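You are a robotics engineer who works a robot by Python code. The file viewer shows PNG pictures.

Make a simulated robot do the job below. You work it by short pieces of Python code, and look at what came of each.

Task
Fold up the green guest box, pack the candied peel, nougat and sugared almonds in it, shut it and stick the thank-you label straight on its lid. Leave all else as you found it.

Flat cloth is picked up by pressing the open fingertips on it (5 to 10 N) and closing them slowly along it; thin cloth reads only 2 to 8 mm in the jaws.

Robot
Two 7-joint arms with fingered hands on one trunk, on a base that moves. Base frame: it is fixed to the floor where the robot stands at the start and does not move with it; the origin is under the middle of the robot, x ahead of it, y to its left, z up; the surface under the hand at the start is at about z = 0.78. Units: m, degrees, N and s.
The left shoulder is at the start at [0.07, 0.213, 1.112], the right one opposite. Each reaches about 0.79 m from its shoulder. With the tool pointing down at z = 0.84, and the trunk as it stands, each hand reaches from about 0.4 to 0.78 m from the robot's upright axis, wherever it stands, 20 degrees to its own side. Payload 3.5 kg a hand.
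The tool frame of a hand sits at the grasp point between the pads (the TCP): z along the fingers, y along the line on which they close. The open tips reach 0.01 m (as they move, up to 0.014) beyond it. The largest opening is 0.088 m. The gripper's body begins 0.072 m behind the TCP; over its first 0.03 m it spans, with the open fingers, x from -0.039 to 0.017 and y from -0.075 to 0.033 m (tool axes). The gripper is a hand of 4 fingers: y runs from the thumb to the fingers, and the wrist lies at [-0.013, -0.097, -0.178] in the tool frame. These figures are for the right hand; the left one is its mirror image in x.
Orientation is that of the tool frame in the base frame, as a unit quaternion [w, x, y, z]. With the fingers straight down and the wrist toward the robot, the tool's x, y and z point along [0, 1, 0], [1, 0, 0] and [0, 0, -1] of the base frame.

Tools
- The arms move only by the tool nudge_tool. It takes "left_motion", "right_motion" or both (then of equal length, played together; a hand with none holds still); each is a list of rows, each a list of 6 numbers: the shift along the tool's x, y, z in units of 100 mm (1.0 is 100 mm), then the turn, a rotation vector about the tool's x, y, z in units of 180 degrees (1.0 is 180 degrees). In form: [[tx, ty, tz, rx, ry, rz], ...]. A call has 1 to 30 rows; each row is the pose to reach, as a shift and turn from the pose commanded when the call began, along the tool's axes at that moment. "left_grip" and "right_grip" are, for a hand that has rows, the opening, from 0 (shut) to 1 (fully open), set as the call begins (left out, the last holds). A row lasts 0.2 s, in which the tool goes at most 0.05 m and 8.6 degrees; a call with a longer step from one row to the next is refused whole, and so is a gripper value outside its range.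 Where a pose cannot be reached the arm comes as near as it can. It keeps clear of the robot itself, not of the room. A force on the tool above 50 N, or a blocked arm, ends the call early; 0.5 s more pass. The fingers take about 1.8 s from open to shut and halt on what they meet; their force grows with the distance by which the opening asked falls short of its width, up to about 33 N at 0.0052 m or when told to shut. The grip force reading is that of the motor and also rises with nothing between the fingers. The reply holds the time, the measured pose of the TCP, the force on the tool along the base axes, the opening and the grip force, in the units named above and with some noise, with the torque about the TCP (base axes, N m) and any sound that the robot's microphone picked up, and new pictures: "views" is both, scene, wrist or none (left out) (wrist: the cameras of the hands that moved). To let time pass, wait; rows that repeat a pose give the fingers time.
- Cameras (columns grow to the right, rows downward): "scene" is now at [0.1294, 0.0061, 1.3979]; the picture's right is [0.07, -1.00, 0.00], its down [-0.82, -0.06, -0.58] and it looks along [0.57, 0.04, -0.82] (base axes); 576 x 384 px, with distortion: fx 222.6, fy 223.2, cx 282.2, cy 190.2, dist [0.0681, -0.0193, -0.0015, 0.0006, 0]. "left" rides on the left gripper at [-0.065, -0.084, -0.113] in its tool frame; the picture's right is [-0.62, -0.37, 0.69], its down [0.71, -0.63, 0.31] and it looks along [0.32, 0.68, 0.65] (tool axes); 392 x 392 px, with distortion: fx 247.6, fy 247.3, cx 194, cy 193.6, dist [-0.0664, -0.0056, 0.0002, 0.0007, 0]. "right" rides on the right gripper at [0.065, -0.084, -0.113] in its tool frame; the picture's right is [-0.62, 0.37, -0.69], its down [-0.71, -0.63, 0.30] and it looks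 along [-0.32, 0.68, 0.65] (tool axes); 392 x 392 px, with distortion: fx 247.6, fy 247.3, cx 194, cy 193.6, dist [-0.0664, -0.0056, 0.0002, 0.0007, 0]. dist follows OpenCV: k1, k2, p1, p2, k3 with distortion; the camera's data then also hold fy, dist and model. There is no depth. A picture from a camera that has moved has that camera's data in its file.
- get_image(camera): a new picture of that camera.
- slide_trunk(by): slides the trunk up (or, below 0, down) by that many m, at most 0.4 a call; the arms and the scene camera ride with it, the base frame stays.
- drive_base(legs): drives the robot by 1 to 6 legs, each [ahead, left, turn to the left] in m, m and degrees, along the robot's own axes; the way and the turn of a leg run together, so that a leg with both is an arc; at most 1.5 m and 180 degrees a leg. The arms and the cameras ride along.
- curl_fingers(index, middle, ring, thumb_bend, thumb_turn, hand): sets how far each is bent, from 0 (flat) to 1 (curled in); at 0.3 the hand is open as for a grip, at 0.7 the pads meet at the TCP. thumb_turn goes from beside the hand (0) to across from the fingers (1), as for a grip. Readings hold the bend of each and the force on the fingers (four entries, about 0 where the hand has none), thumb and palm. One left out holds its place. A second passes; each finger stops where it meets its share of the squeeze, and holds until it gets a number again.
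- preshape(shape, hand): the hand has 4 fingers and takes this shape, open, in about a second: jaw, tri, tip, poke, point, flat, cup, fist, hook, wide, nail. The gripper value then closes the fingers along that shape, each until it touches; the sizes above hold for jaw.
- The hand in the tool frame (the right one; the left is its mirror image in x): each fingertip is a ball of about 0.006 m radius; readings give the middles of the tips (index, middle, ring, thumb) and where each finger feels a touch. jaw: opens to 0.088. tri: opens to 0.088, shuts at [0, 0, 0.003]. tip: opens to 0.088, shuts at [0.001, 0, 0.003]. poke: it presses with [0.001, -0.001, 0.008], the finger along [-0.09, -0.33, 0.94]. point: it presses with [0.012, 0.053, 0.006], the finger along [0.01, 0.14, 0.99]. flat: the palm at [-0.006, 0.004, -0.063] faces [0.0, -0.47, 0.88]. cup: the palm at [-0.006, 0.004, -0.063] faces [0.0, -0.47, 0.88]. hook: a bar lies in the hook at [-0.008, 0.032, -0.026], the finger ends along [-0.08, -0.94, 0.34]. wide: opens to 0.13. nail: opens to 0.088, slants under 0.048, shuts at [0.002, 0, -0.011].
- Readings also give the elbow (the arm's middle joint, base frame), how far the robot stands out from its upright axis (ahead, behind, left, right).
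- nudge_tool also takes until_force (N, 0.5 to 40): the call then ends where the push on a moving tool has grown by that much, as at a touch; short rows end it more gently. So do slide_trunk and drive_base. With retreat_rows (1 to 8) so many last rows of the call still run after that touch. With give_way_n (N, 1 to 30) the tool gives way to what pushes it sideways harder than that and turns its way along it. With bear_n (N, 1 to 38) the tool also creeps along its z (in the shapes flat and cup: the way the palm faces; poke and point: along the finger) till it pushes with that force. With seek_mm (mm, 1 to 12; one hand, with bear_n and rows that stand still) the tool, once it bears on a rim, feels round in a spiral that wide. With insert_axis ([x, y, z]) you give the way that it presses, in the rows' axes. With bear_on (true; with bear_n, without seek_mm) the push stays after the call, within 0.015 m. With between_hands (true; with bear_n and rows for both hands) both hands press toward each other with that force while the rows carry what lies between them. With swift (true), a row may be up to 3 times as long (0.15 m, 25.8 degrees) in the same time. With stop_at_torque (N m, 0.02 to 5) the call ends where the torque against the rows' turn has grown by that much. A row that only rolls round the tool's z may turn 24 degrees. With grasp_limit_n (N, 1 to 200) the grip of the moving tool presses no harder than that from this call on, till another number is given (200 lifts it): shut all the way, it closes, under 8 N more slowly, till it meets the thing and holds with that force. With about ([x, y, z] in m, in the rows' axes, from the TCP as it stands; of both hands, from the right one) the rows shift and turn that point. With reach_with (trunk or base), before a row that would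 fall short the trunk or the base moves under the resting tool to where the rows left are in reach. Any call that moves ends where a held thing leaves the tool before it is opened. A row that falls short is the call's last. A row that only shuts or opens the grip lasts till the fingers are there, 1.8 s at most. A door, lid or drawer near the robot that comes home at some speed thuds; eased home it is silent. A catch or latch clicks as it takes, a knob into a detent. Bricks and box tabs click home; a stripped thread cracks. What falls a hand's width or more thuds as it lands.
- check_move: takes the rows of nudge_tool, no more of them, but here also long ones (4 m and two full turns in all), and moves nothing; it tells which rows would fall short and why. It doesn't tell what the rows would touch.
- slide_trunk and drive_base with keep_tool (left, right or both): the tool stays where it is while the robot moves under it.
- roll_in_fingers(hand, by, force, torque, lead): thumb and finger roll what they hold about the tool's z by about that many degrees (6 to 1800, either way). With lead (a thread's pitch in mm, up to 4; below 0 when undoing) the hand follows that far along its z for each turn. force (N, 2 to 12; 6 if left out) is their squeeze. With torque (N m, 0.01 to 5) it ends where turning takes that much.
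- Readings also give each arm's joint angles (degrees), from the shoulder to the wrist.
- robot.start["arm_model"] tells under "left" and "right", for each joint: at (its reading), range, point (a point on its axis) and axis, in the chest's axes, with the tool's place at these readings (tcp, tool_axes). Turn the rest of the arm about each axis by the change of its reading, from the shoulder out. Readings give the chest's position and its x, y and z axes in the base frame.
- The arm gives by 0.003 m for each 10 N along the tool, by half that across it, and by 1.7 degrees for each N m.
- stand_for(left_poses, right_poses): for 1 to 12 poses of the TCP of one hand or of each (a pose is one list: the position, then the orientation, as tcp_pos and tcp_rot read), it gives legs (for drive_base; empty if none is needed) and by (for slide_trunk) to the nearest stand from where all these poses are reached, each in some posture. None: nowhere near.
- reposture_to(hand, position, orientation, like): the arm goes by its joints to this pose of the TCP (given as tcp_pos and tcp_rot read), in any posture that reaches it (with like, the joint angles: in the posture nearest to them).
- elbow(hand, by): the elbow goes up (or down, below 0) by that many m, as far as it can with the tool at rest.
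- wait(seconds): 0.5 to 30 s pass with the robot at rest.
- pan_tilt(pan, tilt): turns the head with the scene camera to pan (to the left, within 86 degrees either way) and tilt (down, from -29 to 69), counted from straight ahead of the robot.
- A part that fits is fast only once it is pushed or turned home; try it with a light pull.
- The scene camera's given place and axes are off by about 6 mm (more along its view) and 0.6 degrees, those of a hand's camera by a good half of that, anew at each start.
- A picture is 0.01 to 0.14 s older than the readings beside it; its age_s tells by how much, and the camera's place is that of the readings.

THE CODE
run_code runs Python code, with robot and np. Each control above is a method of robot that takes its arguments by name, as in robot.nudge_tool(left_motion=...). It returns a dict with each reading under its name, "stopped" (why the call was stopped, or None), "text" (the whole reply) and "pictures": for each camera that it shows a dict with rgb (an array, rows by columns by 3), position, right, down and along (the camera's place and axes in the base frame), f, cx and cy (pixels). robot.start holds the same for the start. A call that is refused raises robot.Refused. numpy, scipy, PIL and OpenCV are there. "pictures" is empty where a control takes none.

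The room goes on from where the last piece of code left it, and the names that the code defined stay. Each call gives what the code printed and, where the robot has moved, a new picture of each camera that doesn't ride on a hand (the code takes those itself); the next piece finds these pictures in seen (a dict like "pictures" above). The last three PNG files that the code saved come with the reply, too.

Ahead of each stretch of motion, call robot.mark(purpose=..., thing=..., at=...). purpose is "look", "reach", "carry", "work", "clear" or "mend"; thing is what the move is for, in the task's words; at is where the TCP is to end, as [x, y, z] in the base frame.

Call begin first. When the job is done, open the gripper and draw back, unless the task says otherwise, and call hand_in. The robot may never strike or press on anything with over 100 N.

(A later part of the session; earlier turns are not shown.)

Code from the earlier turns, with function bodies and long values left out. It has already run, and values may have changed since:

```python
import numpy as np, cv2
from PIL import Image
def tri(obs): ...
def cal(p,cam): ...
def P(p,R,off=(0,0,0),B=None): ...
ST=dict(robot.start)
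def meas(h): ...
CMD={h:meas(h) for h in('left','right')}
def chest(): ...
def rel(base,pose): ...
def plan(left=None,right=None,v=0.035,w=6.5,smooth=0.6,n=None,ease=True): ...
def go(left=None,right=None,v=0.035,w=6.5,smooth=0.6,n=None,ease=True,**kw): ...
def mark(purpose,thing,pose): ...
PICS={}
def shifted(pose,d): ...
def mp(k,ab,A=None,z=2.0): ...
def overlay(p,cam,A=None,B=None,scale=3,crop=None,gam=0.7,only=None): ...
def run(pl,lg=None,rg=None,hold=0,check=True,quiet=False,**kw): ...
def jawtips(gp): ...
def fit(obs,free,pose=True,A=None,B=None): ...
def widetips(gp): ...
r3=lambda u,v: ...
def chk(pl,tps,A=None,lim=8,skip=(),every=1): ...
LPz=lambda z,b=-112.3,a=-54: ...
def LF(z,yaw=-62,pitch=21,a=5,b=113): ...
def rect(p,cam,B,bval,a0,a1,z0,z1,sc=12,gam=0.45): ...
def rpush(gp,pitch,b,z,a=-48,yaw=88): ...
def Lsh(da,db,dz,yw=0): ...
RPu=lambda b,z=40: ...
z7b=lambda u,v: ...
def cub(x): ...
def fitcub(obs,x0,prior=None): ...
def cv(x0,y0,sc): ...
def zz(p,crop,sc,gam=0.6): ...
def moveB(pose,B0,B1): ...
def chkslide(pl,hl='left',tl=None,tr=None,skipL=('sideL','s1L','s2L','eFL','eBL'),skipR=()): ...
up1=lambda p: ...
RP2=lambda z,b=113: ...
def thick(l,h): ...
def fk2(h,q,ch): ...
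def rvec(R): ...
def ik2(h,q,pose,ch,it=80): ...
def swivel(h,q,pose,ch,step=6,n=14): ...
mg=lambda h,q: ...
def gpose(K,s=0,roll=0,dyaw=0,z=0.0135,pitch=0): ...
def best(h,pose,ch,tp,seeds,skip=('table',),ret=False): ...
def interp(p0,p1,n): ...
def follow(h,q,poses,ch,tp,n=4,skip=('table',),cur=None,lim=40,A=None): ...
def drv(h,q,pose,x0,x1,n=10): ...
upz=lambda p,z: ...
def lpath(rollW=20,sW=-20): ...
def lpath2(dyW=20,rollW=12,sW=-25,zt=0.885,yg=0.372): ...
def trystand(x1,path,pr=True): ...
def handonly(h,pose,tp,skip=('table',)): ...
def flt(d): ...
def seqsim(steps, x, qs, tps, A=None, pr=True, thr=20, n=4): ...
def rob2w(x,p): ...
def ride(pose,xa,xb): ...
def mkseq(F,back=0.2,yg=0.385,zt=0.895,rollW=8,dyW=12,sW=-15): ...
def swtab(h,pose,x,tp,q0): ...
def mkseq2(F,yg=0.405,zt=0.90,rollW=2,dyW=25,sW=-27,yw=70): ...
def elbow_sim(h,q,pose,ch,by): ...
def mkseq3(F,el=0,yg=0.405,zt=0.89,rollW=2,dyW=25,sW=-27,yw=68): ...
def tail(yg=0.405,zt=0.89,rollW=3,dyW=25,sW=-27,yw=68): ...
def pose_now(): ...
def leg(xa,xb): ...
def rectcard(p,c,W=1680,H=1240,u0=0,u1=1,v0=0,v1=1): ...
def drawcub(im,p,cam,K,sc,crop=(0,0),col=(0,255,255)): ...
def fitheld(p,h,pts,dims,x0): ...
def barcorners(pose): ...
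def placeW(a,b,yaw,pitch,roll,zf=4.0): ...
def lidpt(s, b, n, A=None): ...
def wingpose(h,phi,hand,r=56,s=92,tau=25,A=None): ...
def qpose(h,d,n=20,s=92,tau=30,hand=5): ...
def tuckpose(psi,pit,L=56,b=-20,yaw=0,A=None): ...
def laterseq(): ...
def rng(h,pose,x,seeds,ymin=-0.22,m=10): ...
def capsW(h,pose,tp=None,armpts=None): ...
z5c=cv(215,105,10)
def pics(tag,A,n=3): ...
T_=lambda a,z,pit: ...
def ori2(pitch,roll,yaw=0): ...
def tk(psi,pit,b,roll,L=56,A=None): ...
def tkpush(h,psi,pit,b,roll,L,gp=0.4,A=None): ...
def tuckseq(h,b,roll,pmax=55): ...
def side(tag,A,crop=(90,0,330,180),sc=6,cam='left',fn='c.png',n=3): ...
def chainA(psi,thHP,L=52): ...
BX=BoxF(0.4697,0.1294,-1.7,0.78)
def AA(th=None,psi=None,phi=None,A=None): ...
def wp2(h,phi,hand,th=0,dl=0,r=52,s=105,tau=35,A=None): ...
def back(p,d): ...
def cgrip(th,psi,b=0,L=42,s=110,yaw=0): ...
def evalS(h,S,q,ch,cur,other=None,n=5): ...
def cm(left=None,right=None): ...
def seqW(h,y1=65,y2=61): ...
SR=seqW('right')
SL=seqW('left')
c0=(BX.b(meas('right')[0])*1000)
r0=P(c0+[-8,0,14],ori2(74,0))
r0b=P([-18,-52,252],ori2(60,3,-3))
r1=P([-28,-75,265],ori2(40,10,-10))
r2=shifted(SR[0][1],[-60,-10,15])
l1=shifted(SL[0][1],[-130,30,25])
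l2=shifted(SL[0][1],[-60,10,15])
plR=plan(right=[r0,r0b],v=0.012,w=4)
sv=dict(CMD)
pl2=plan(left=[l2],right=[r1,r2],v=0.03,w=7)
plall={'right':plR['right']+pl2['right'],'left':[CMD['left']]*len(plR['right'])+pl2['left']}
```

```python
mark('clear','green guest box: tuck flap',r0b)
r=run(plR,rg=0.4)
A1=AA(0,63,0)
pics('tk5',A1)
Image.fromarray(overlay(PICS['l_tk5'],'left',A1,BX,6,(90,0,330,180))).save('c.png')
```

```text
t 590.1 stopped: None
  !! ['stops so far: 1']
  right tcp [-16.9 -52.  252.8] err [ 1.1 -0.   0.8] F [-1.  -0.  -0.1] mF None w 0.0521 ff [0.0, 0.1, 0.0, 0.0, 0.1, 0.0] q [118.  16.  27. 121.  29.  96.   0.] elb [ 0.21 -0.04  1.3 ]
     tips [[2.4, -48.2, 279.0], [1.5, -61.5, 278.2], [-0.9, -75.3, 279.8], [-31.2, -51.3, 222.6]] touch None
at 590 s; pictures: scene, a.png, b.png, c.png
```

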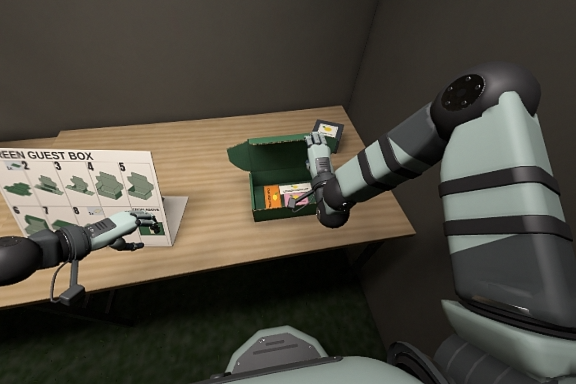

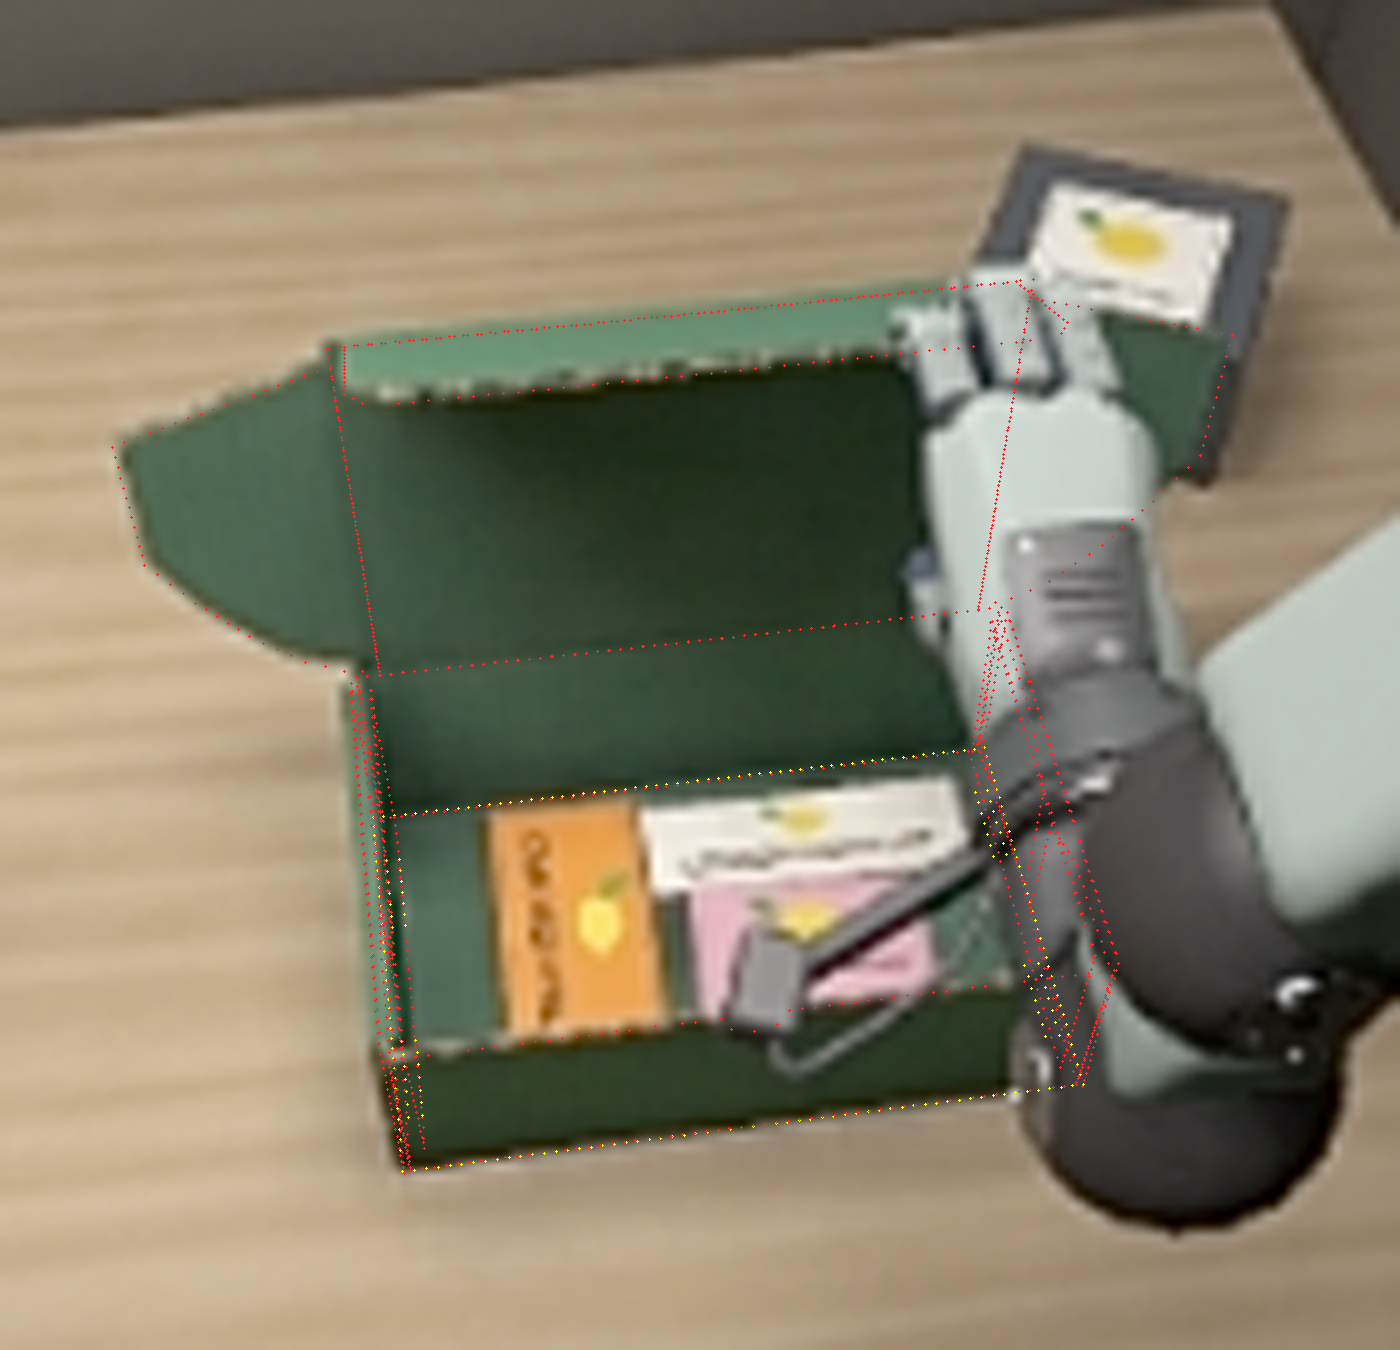

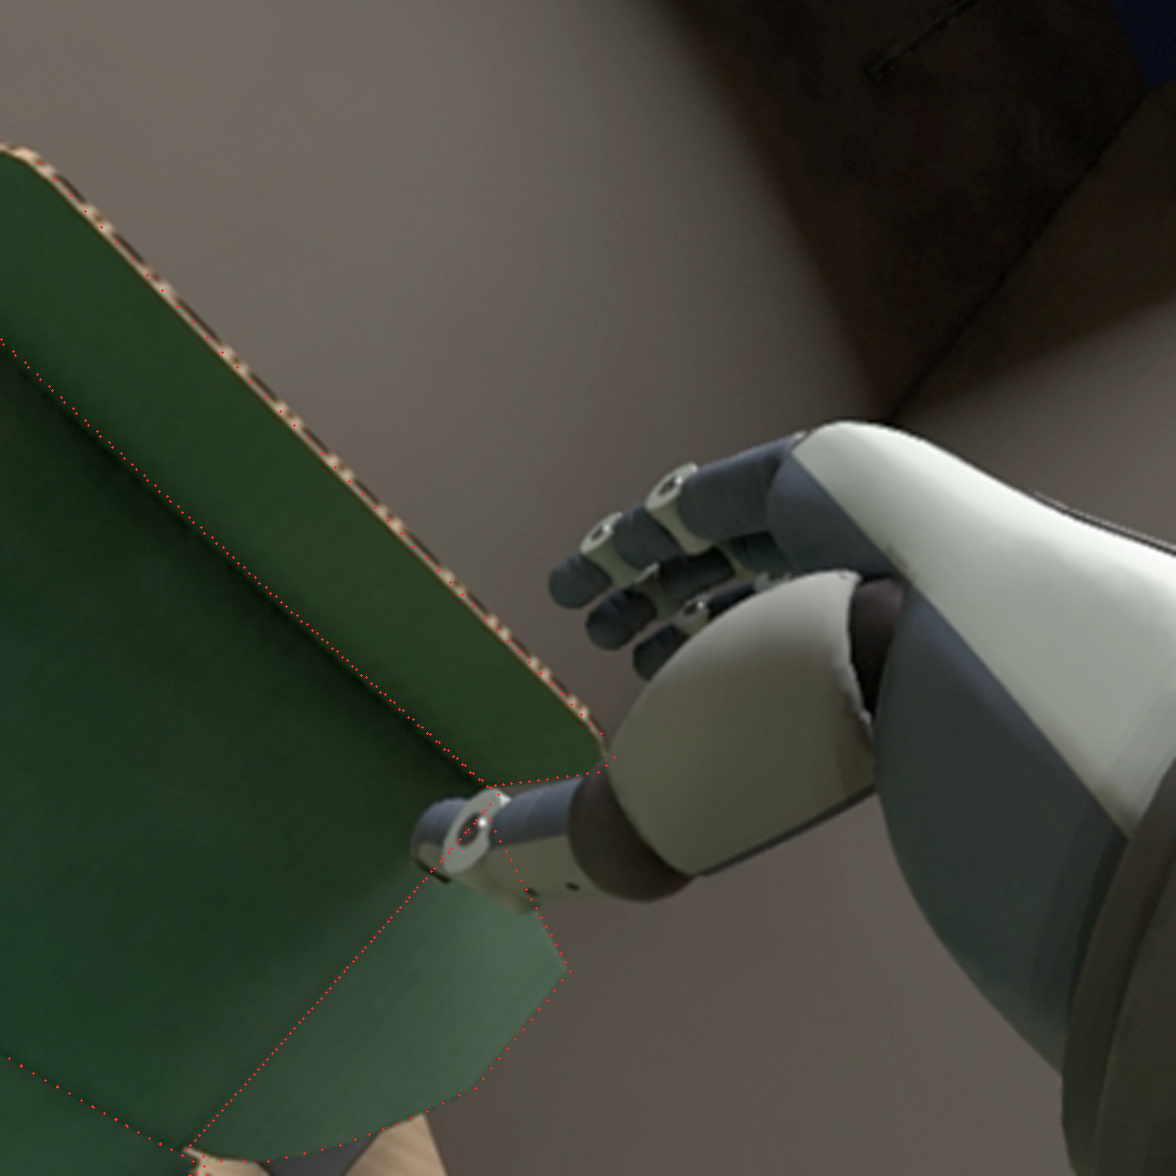

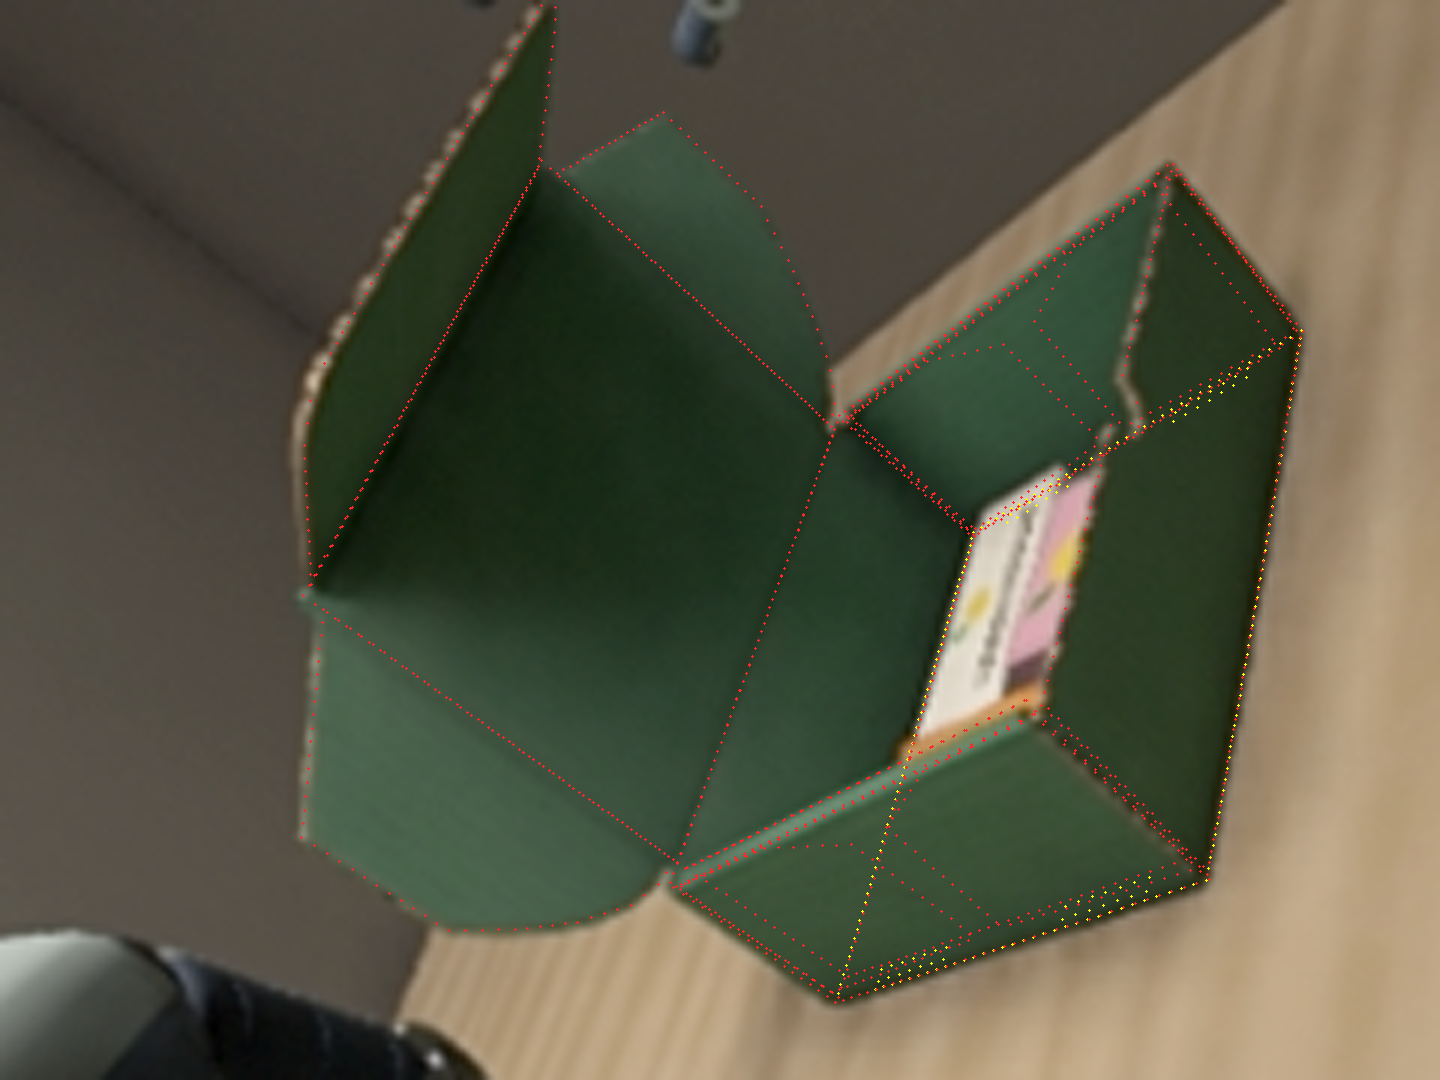

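```python
ANG=AA(0,62,1)
pre={h:shifted(wp2(h,0,20),[-2,(1 if h=='left' else -1)*36,4]) for h in('left','right')}
r1=P([-28,-80,262],ori2(40,10,-10)); r2=shifted(pre['right'],[-55,-8,14]); r3_=shifted(pre['right'],[-20,-8,5])
l2=shifted(pre['left'],[-60,12,12]); l3=shifted(pre['left'],[-20,8,5])
pl=plan(left=[l2,l3,pre['left']],right=[r1,r2,r3_,pre['right']],v=0.028,w=7)
print(len(pl['right']))
chk(pl,{'right':widetips(.25),'left':jawtips(.35)},ANG,lim=18,every=1)
cm(pl['left'],pl['right'])
```

```text
15
0  l e0.000 mg13 r e0.000 mg21 y-0.044 | l:  || r: tuck/mid3:17
1  l e0.000 mg15 r e0.000 mg19 y-0.055 | l:  || r: 
2  l e0.000 mg17 r e0.000 mg17 y-0.056 | l:  || r: 
3  l e0.000 mg19 r e0.000 mg17 y-0.026 | l:  || r: 
4  l e0.000 mg21 r e0.000 mg19 y-0.024 | l:  || r: tuck/idx3:14
5  l e0.000 mg23 r e0.000 mg22 y-0.046 | l:  || r: tuck/idx3:16
6  l e0.000 mg26 r e0.000 mg26 y-0.076 | l:  || r: 
7  l e0.000 mg28 r e0.000 mg31 y-0.104 | l:  || r: 
8  l e0.000 mg30 r e0.000 mg36 y-0.130 | l:  || r: 
9  l e0.000 mg33 r e0.000 mg40 y-0.156 | l:  || r: 
10  l e0.000 mg36 r e0.000 mg42 y-0.181 | l:  || r: 
11  l e0.000 mg39 r e0.000 mg39 y-0.205 | l:  || r: 
12  l e0.000 mg45 r e0.000 mg39 y-0.213 | l:  || r: 
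13  l e0.000 mg53 r e0.000 mg40 y-0.210 | l:  || r: 
14  l e0.000 mg57 r e0.000 mg41 y-0.205 | l: wingL/th3:16 || r: wingR/th3:17
every row is in reach
at 590 s; pictures: scene
```

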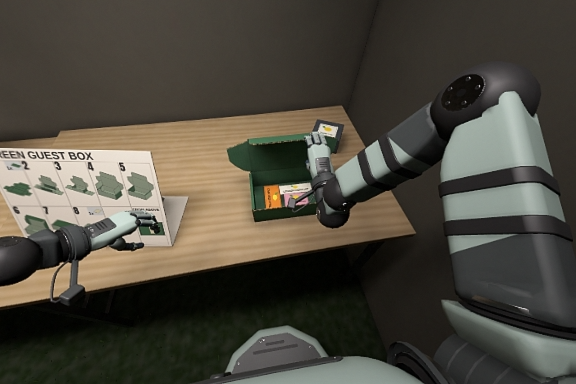

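```python
mark('reach','green guest box: lid wings',pre['right'])
r=run(pl,rg=0.25,lg=0.36)
pics('wg0',ANG)
```

```text
t 594.2 stopped: None
  !! ['stops so far: 1']
  left tcp [ 76.5 199.5 190. ] err [-0.4  0.1 -1.2] F [ 1.8 -0.4  0.2] mF None w 0.0322 ff [0.1, 0.0, 0.0, 0.0, 0.0, 0.0] q [98. 38. 56. 88.  2. 16. -6.] elb [0.21 0.61 1.2 ]
     tips [[98.9, 201.2, 192.3], [96.0, 210.0, 180.4], [93.4, 219.7, 171.2], [56.5, 190.4, 189.0]] touch None
  right tcp [  76.  -199.9  191.7] err [-1.  -0.6  0.5] F [0.1 0.5 0. ] mF None w 0.0315 ff [0.0, 0.1, 0.0, 0.1, 0.0, 0.0] q [111.  33.  -2.  68. -43.  -1.  21.] elb [ 0.18 -0.14  1.25]
     tips [[98.6, -202.7, 194.4], [95.4, -210.2, 183.3], [93.4, -220.1, 173.1], [54.9, -190.6, 189.6]] touch None
at 594 s; pictures: scene, a.png, b.png, c.png
```

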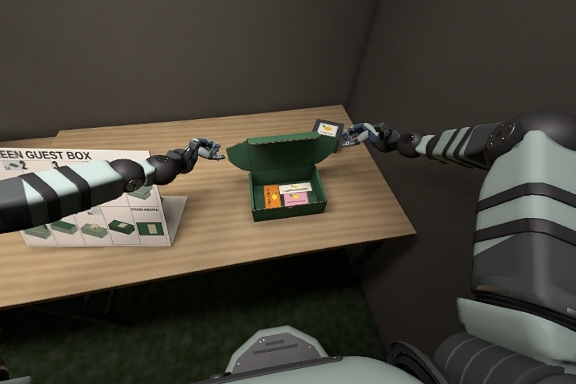

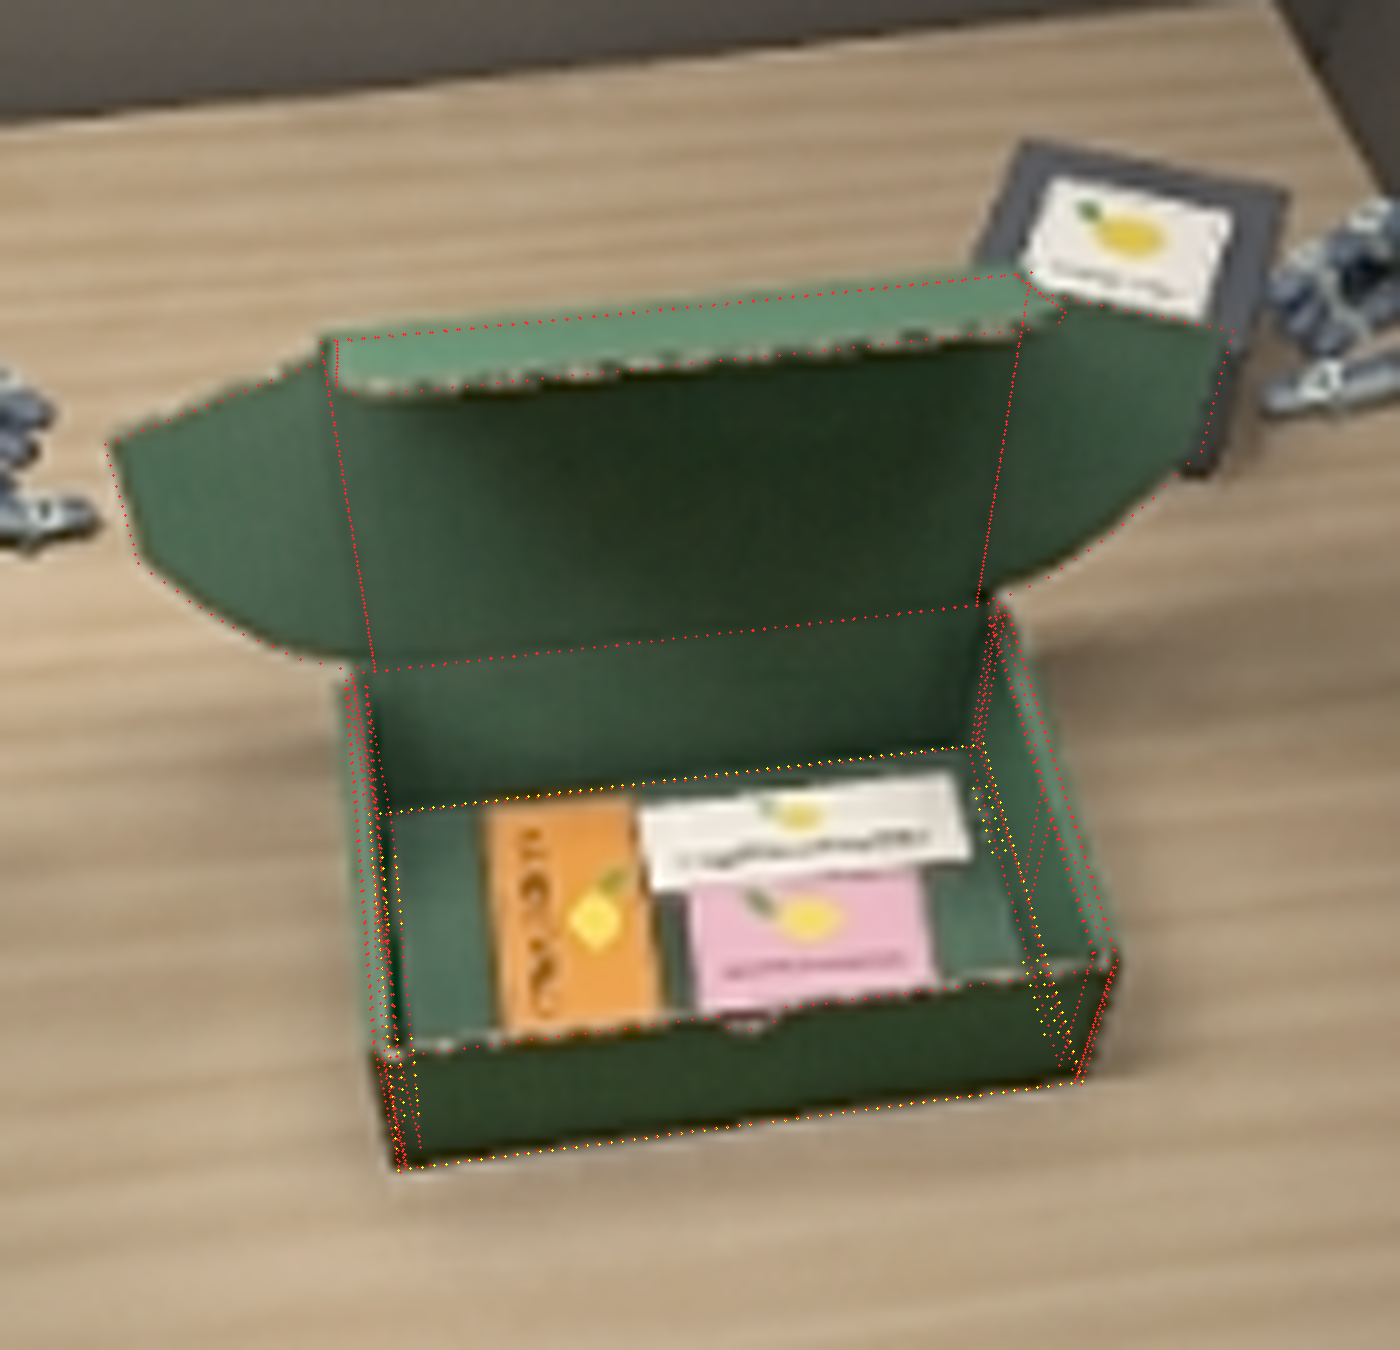

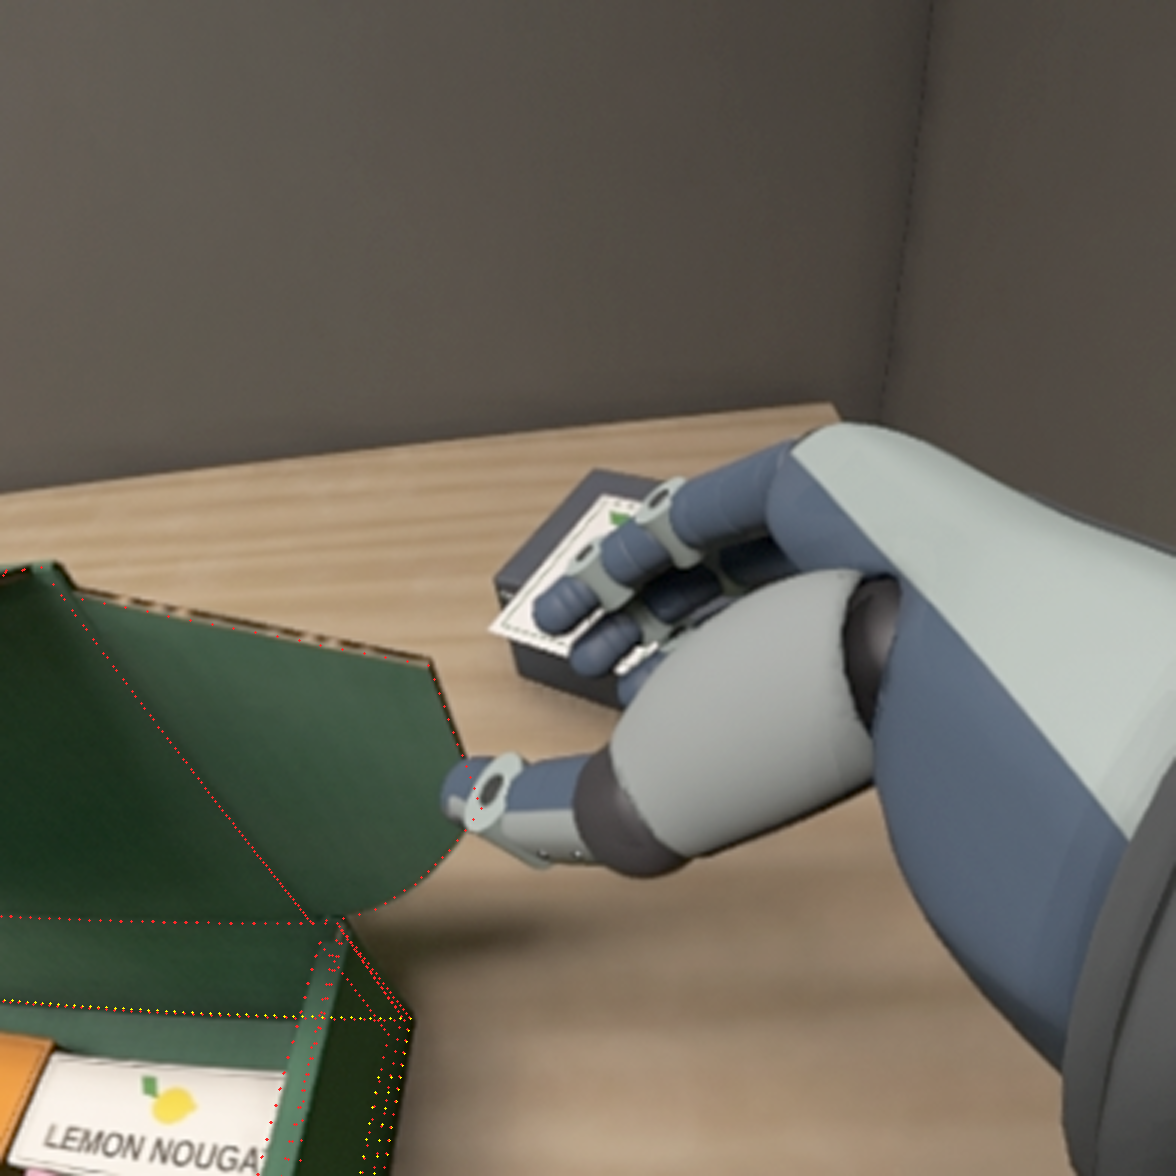

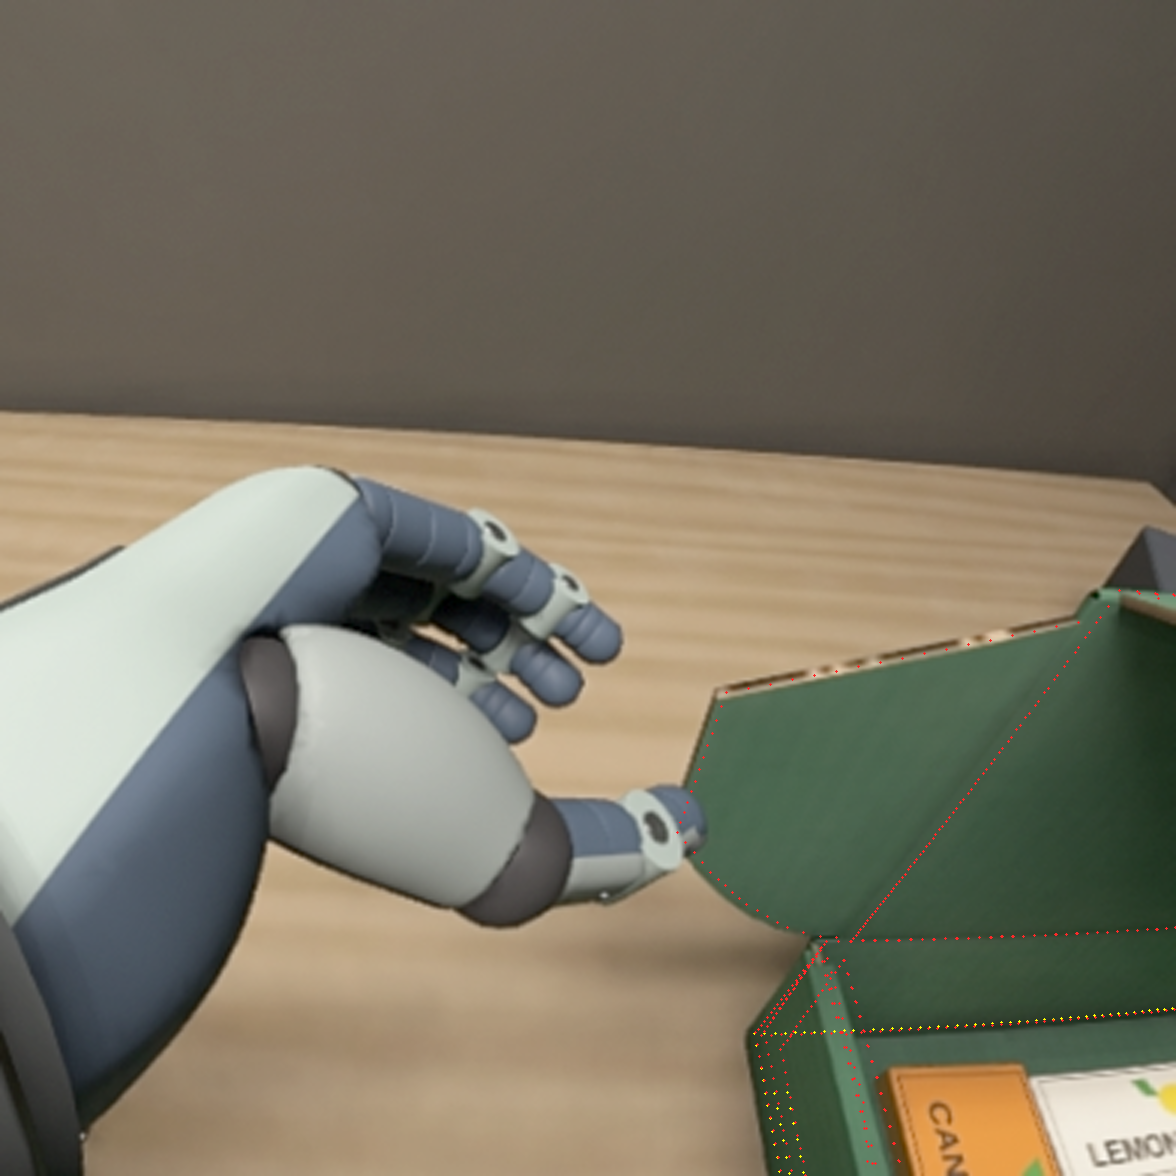

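```python
pl_=PICS['l_wg0']; ps=PICS['s_wg0']; pr=PICS['r_wg0']
obs=[(pl_,'left','wingL',(274,179,3),r3(718,697)),(pl_,'left','wingL',(298,112,3),r3(1078,622)),(pl_,'left','base',(77,120,0),r3(748,1040)),(pl_,'left','lid',(305,109,0),r3(1097,592)),
(pr,'right','wingR',(274,-179,3),r3(429,664)),(pr,'right','wingR',(298,-112,3),r3(78,596)),(pr,'right','base',(77,-120,0),r3(413,1020)),(pr,'right','lid',(305,-109,0),r3(55,564)),
(ps,'scene','wingL',(274,179),z5c(110,443)),(ps,'scene','wingR',(274,-179),z5c(1229,330)),(ps,'scene','base',(-77,120,0),z5c(394,1170)),(ps,'scene','base',(-77,-120,0),z5c(1086,1082)),(ps,'scene','lid',(305,109),z5c(322,340))]
A2,B2=fit(obs,['lid','back','wingL','wingR'])
print(B2.o,np.degrees(np.arctan2(B2.R[1,0],B2.R[0,0])))
for k,sg in(('wingL',1),('wingR',-1)):
    print(k,(BX.b(B2.w(mp(k,[(261,sg*161),(261,sg*109)],A2,z=1.5)/1000))*1000).round(1),mp(k,[(261,sg*161)],ANG,z=1.5).round(1))
```

```text
fit {'lid': 17.0, 'back': 77.6, 'wingL': 1.9, 'wingR': 2.2} dpose [-0.6  0.5  0.3] res [0.  0.9 1.1 1.2 0.2 0.6 1.3 0.3 0.7 0.5 0.6 0.5 0.6]
[0.46916566 0.12994518 0.78      ] -1.3597042511929647
wingL [[ 82.1 162.  183.2]
 [ 84.2 110.  183.3]] [[ 78.8 161.  185.5]]
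wingR [[  83.8 -159.9  183.2]
 [  85.5 -108.   183.3]] [[  78.8 -161.   185.5]]
at 594 s; pictures: none, as the robot has not moved
```

```python
ANG['back']=87.0
A2,B2=fit(obs,['lid','wingL','wingR'])
for k,sg in(('wingL',1),('wingR',-1)):
    print(k,(BX.b(B2.w(mp(k,[(261,sg*161),(261,sg*109)],A2,z=1.5)/1000))*1000).round(1))
for k,sg,pp,cam,uv,us in(('wingL',1,pl_,'left',r3(718,697),z5c(110,443)),('wingR',-1,pr,'right',r3(429,664),z5c(1229,330))):
    X=tri([(cal(pp,cam),uv),(cal(ps,'scene'),us)]); print(k,X, mp(k,[(274,sg*179)],A2,z=3).round(1))
```

```text
fit {'lid': 2.9, 'wingL': 0.9, 'wingR': 1.3} dpose [-0.6  0.6  0.4] res [1.3 1.9 1.  3.5 1.7 2.3 1.3 2.6 0.9 0.2 0.6 0.5 0.5]
wingL [[ 78.9 162.  185.4]
 [ 80.  110.1 185.4]]
wingR [[  80.5 -159.9  185.4]
 [  81.4 -107.9  185.4]]
wingL (array([0.55725891, 0.30532542, 0.97354365]), [array([ 0.5, -1.6]), array([-0. ,  0.3])]) [[ 78.8 179.  198.4]]
wingR (array([ 0.54386951, -0.05141184,  0.97733437]), [array([-0. , -0.3]), array([0. , 0.1])]) [[  78.2 -178.9  198.4]]
at 594 s; pictures: none, as the robot has not moved
```

```python
BX=B2; ANG.update(lid=2.8,wingL=1,wingR=1)
TH0=-0.2
w0={h:wp2(h,2,19,TH0,r=51) for h in('left','right')}
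mark('reach','green guest box: lid wings',w0['right'])
r=go([w0['left']],[w0['right']],v=0.014,quiet=True)
if not r['stopped']:
    r=run({h:[w0[h]] for h in w0},lg=0,rg=0,hold=2,grasp_limit_n=18)
pics('wg1',ANG)
```

```text
t 599.0 stopped: None
  !! ['stops so far: 1']
  left tcp [ 79.8 161.2 186.9] err [ 0.9 -1.1 -0.2] F [ 0.  -1.5  0.2] mF [ 0.12 -0.49  0.12] w 0.0023 ff [7.7, 5.1, 1.3, 0.0, 14.0, 0.0] q [97. 33. 57. 86.  4. 19. -4.] elb [0.23 0.59 1.2 ]
     tips [[86.0, 156.2, 190.0], [85.3, 165.5, 178.0], [85.7, 176.4, 167.2], [75.0, 158.8, 186.9]] touch [[82.6, 157.0, 189.8], [81.9, 166.2, 178.2], [79.8, 176.0, 168.8], [78.5, 159.2, 185.5]]
  right tcp [  78.8 -163.1  186.3] err [-0.1 -0.8 -0.8] F [-0.1  1.6 -0.3] mF [-0.1   0.52 -0.02] w 0.0 ff [10.3, 4.8, 2.8, 0.1, 18.0, 0.1] q [111.  30.  -0.  71. -41.   2.  21.] elb [ 0.19 -0.12  1.25]
     tips [[85.5, -157.9, 189.3], [83.1, -168.2, 175.8], [83.1, -179.1, 167.9], [74.9, -159.6, 183.9]] touch [[80.6, -157.2, 190.2], [79.9, -167.4, 177.1], [79.4, -178.5, 167.8], [78.0, -160.0, 184.8]]
at 599 s; pictures: scene, a.png, b.png, c.png
```

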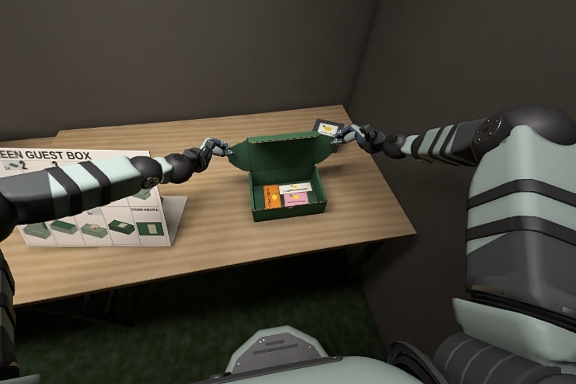

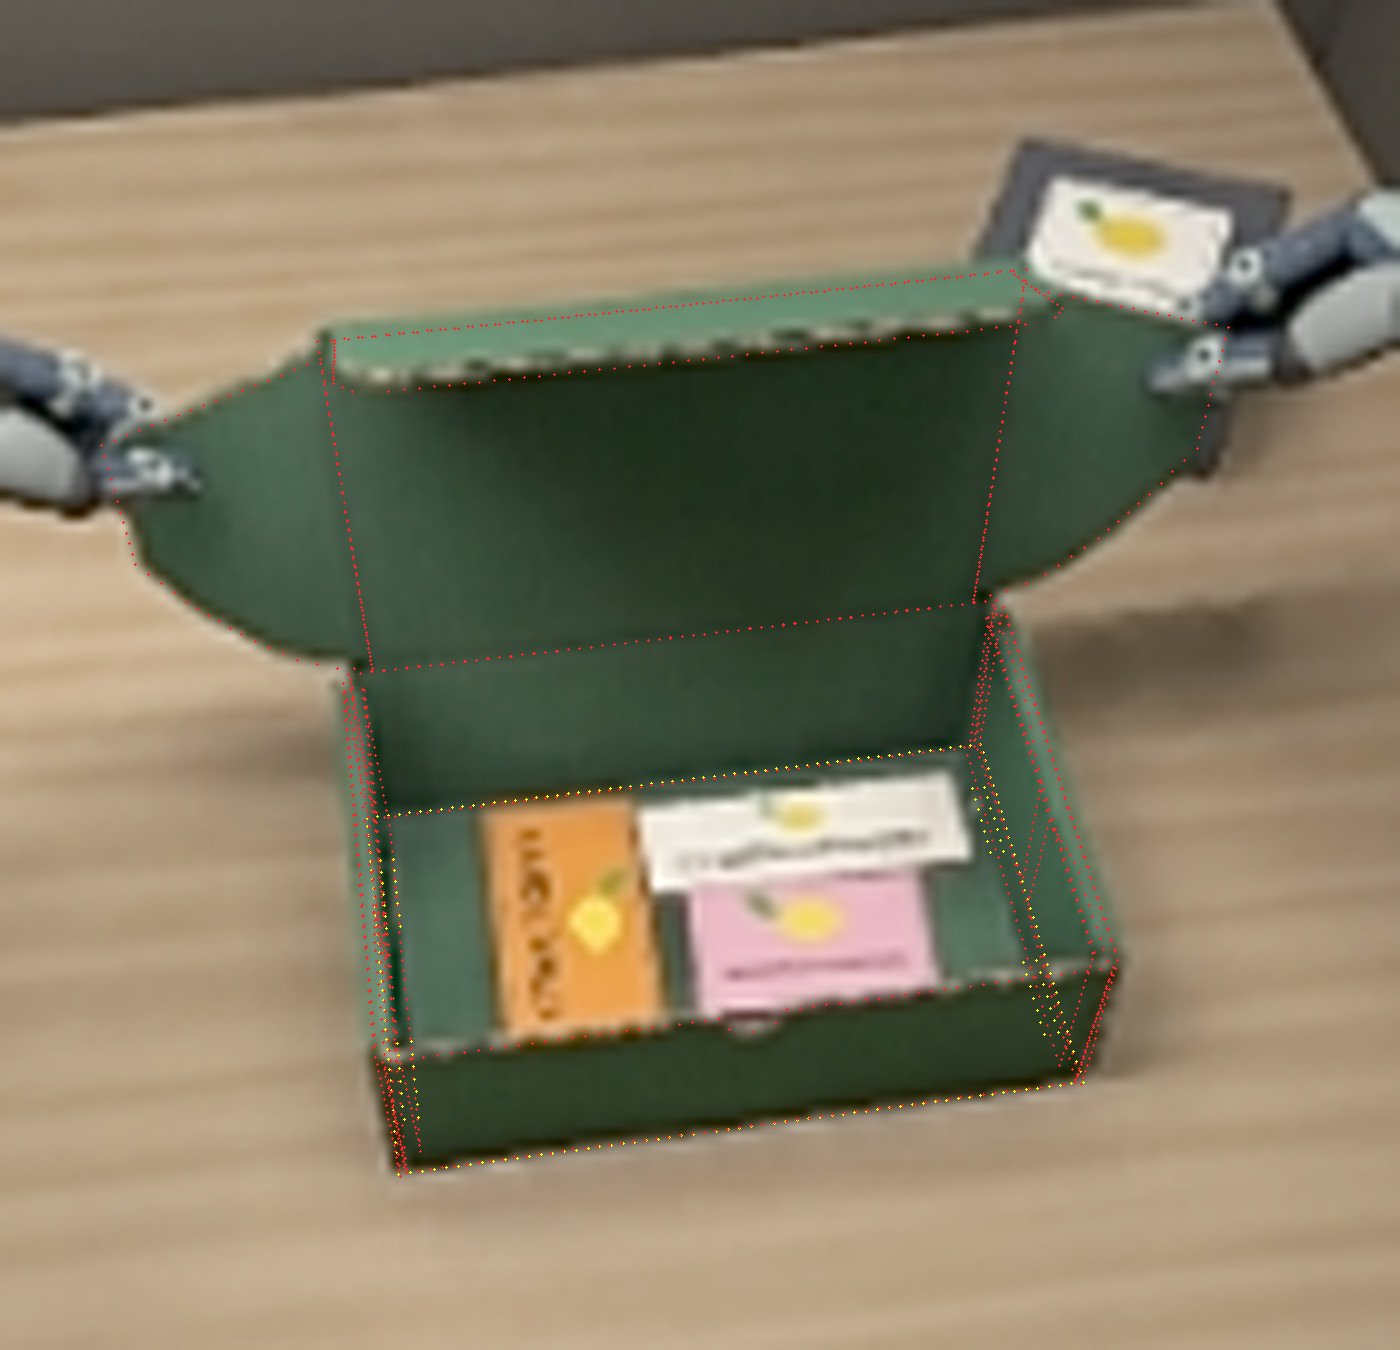

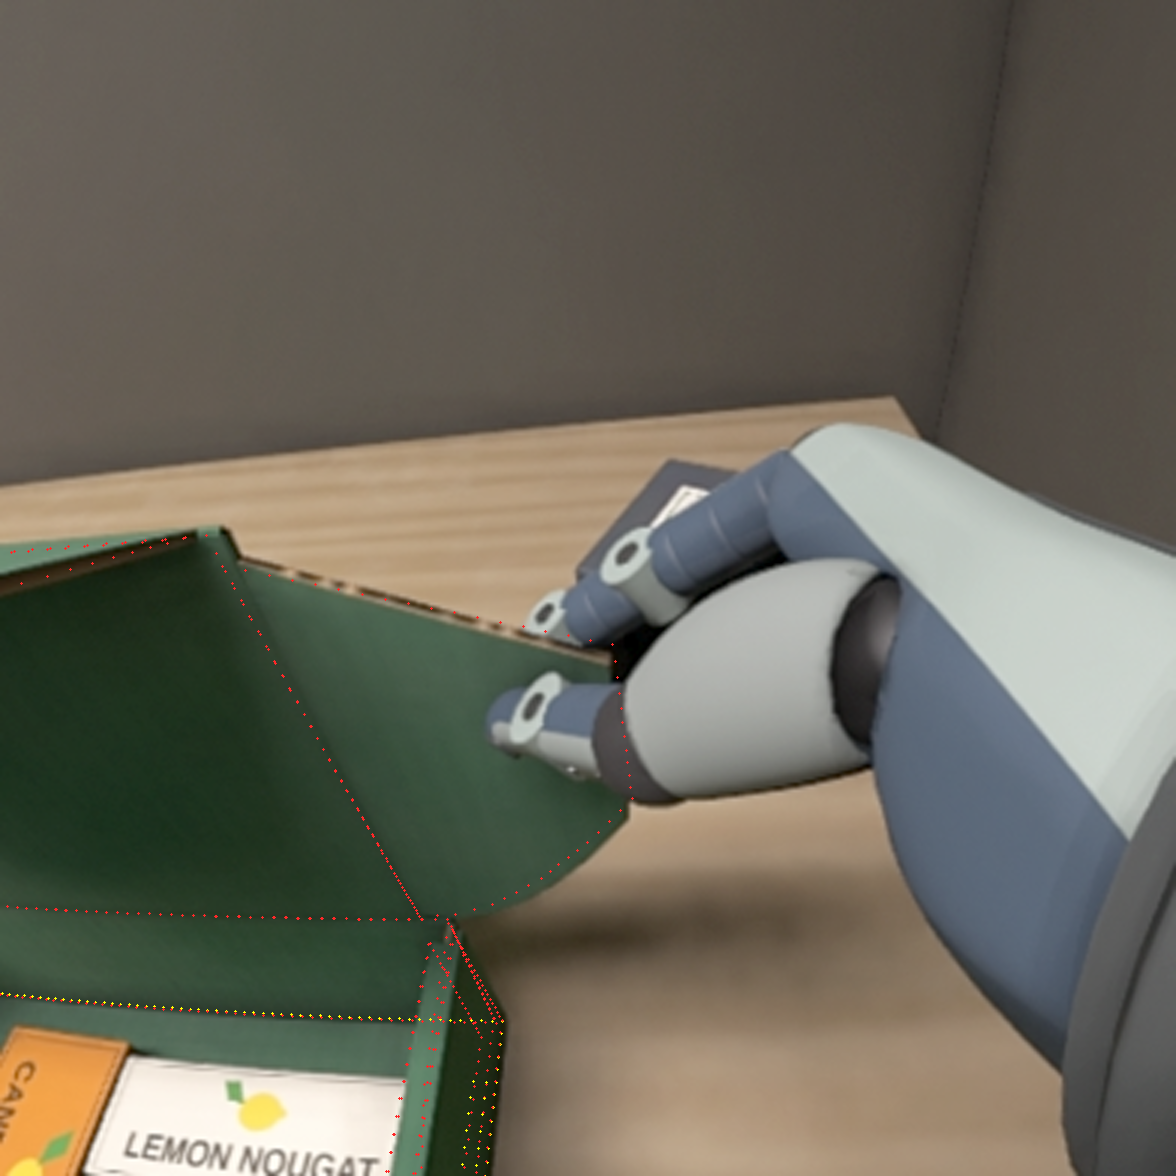

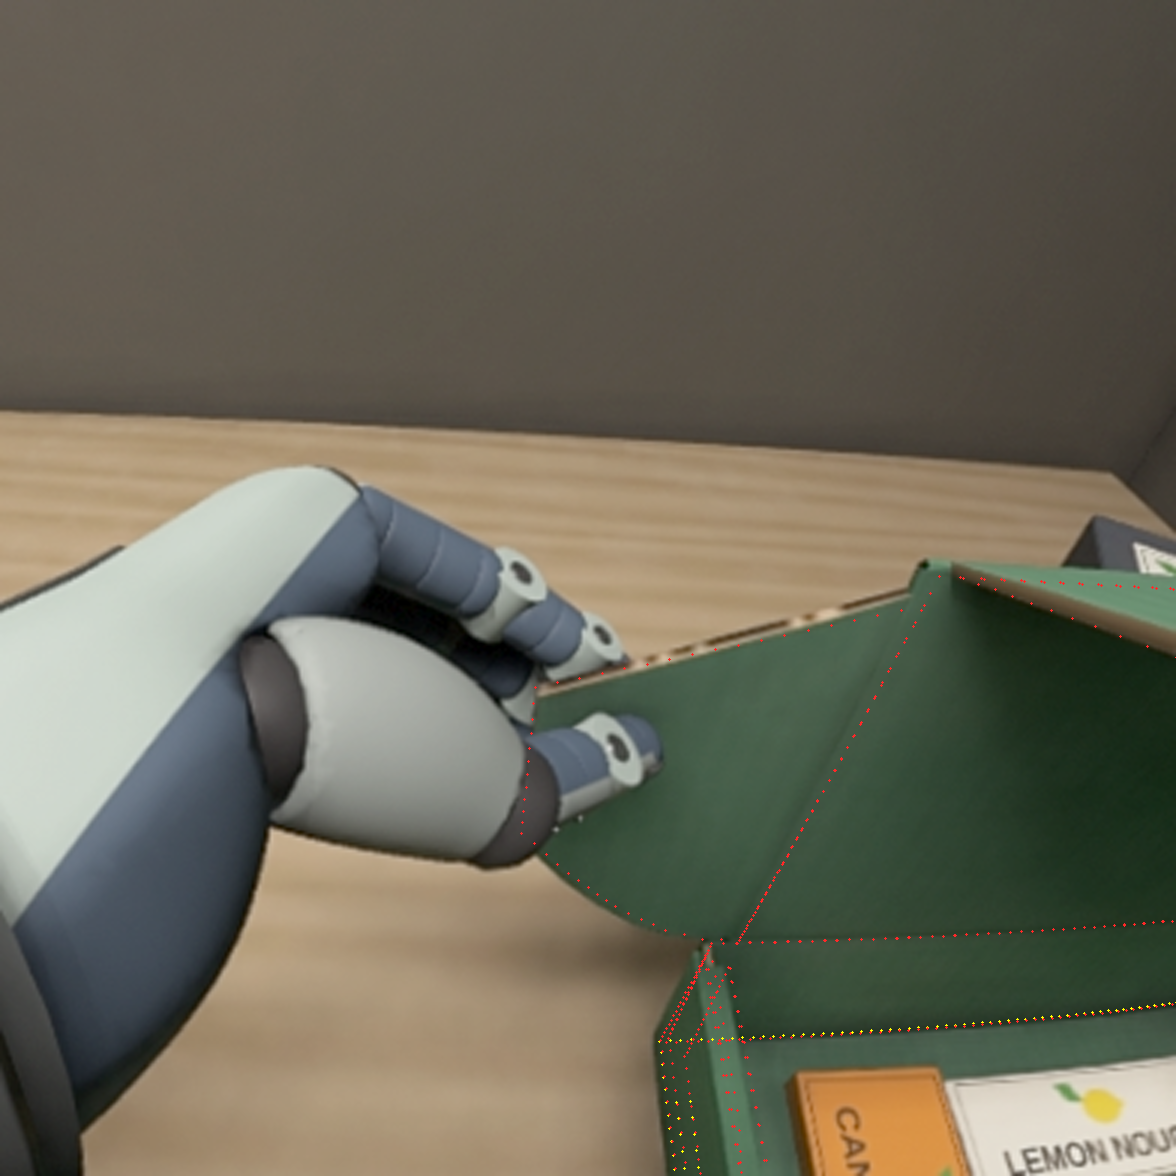

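```python
SG={'left':1,'right':-1}
def wq(h,phi,hand,sq=0,th=None,dl=0): return shifted(wp2(h,phi,hand,TH0 if th is None else th,dl,r=51),[0,-SG[h]*sq,0])
W1={h:[wq(h,8,31,1.5),wq(h,18,42,2.5),wq(h,33,54,3),wq(h,52,60,3)] for h in SG}
pl=plan(W1['left'],W1['right'],v=0.008,w=4.5); print(len(pl['left']))
mark('work','green guest box: fold the lid wings in',W1['right'][-1])
r=run(pl)
A1=AA(TH0,62,52); pics('wg2',A1); print(ST['left_ft_torque'],ST['right_ft_torque'])
```

```text
11
t 601.7 stopped: None
  !! ['stops so far: 1']
  left tcp [ 41.2 139.4 189.6] err [2.  0.8 2.3] F [-0.9  2.3  0.3] mF None w 0.001 ff [8.8, 6.3, 1.0, 0.1, 14.1, 0.0] q [76. 14. 98. 87. 76. 76. 48.] elb [0.25 0.49 1.12]
     tips [[47.2, 142.1, 191.2], [41.4, 146.1, 179.4], [33.3, 153.0, 170.6], [39.7, 134.0, 188.7]] touch [[45.6, 139.6, 190.4], [39.3, 143.9, 179.2], [29.8, 150.2, 171.9], [42.4, 138.3, 188.7]]
  right tcp [  38.5 -142.1  188.8] err [-0.7 -3.5  1.5] F [ 0.4 -2.  -0.3] mF None w 0.0 ff [13.6, 4.2, 1.2, 0.0, 16.6, 0.1] q [122.  23.  20. 107.  24.  48.  60.] elb [ 0.19 -0.08  1.31]
     tips [[47.1, -142.8, 191.8], [38.4, -148.9, 178.3], [30.0, -155.2, 170.7], [38.3, -135.8, 187.1]] touch [[45.2, -140.2, 191.4], [35.4, -146.0, 180.0], [28.2, -152.0, 170.3], [40.7, -139.6, 187.7]]
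[0.05, -0.05, -0.02] [-0.01, 0.01, -0.02]
at 602 s; pictures: scene, a.png, b.png, c.png
```

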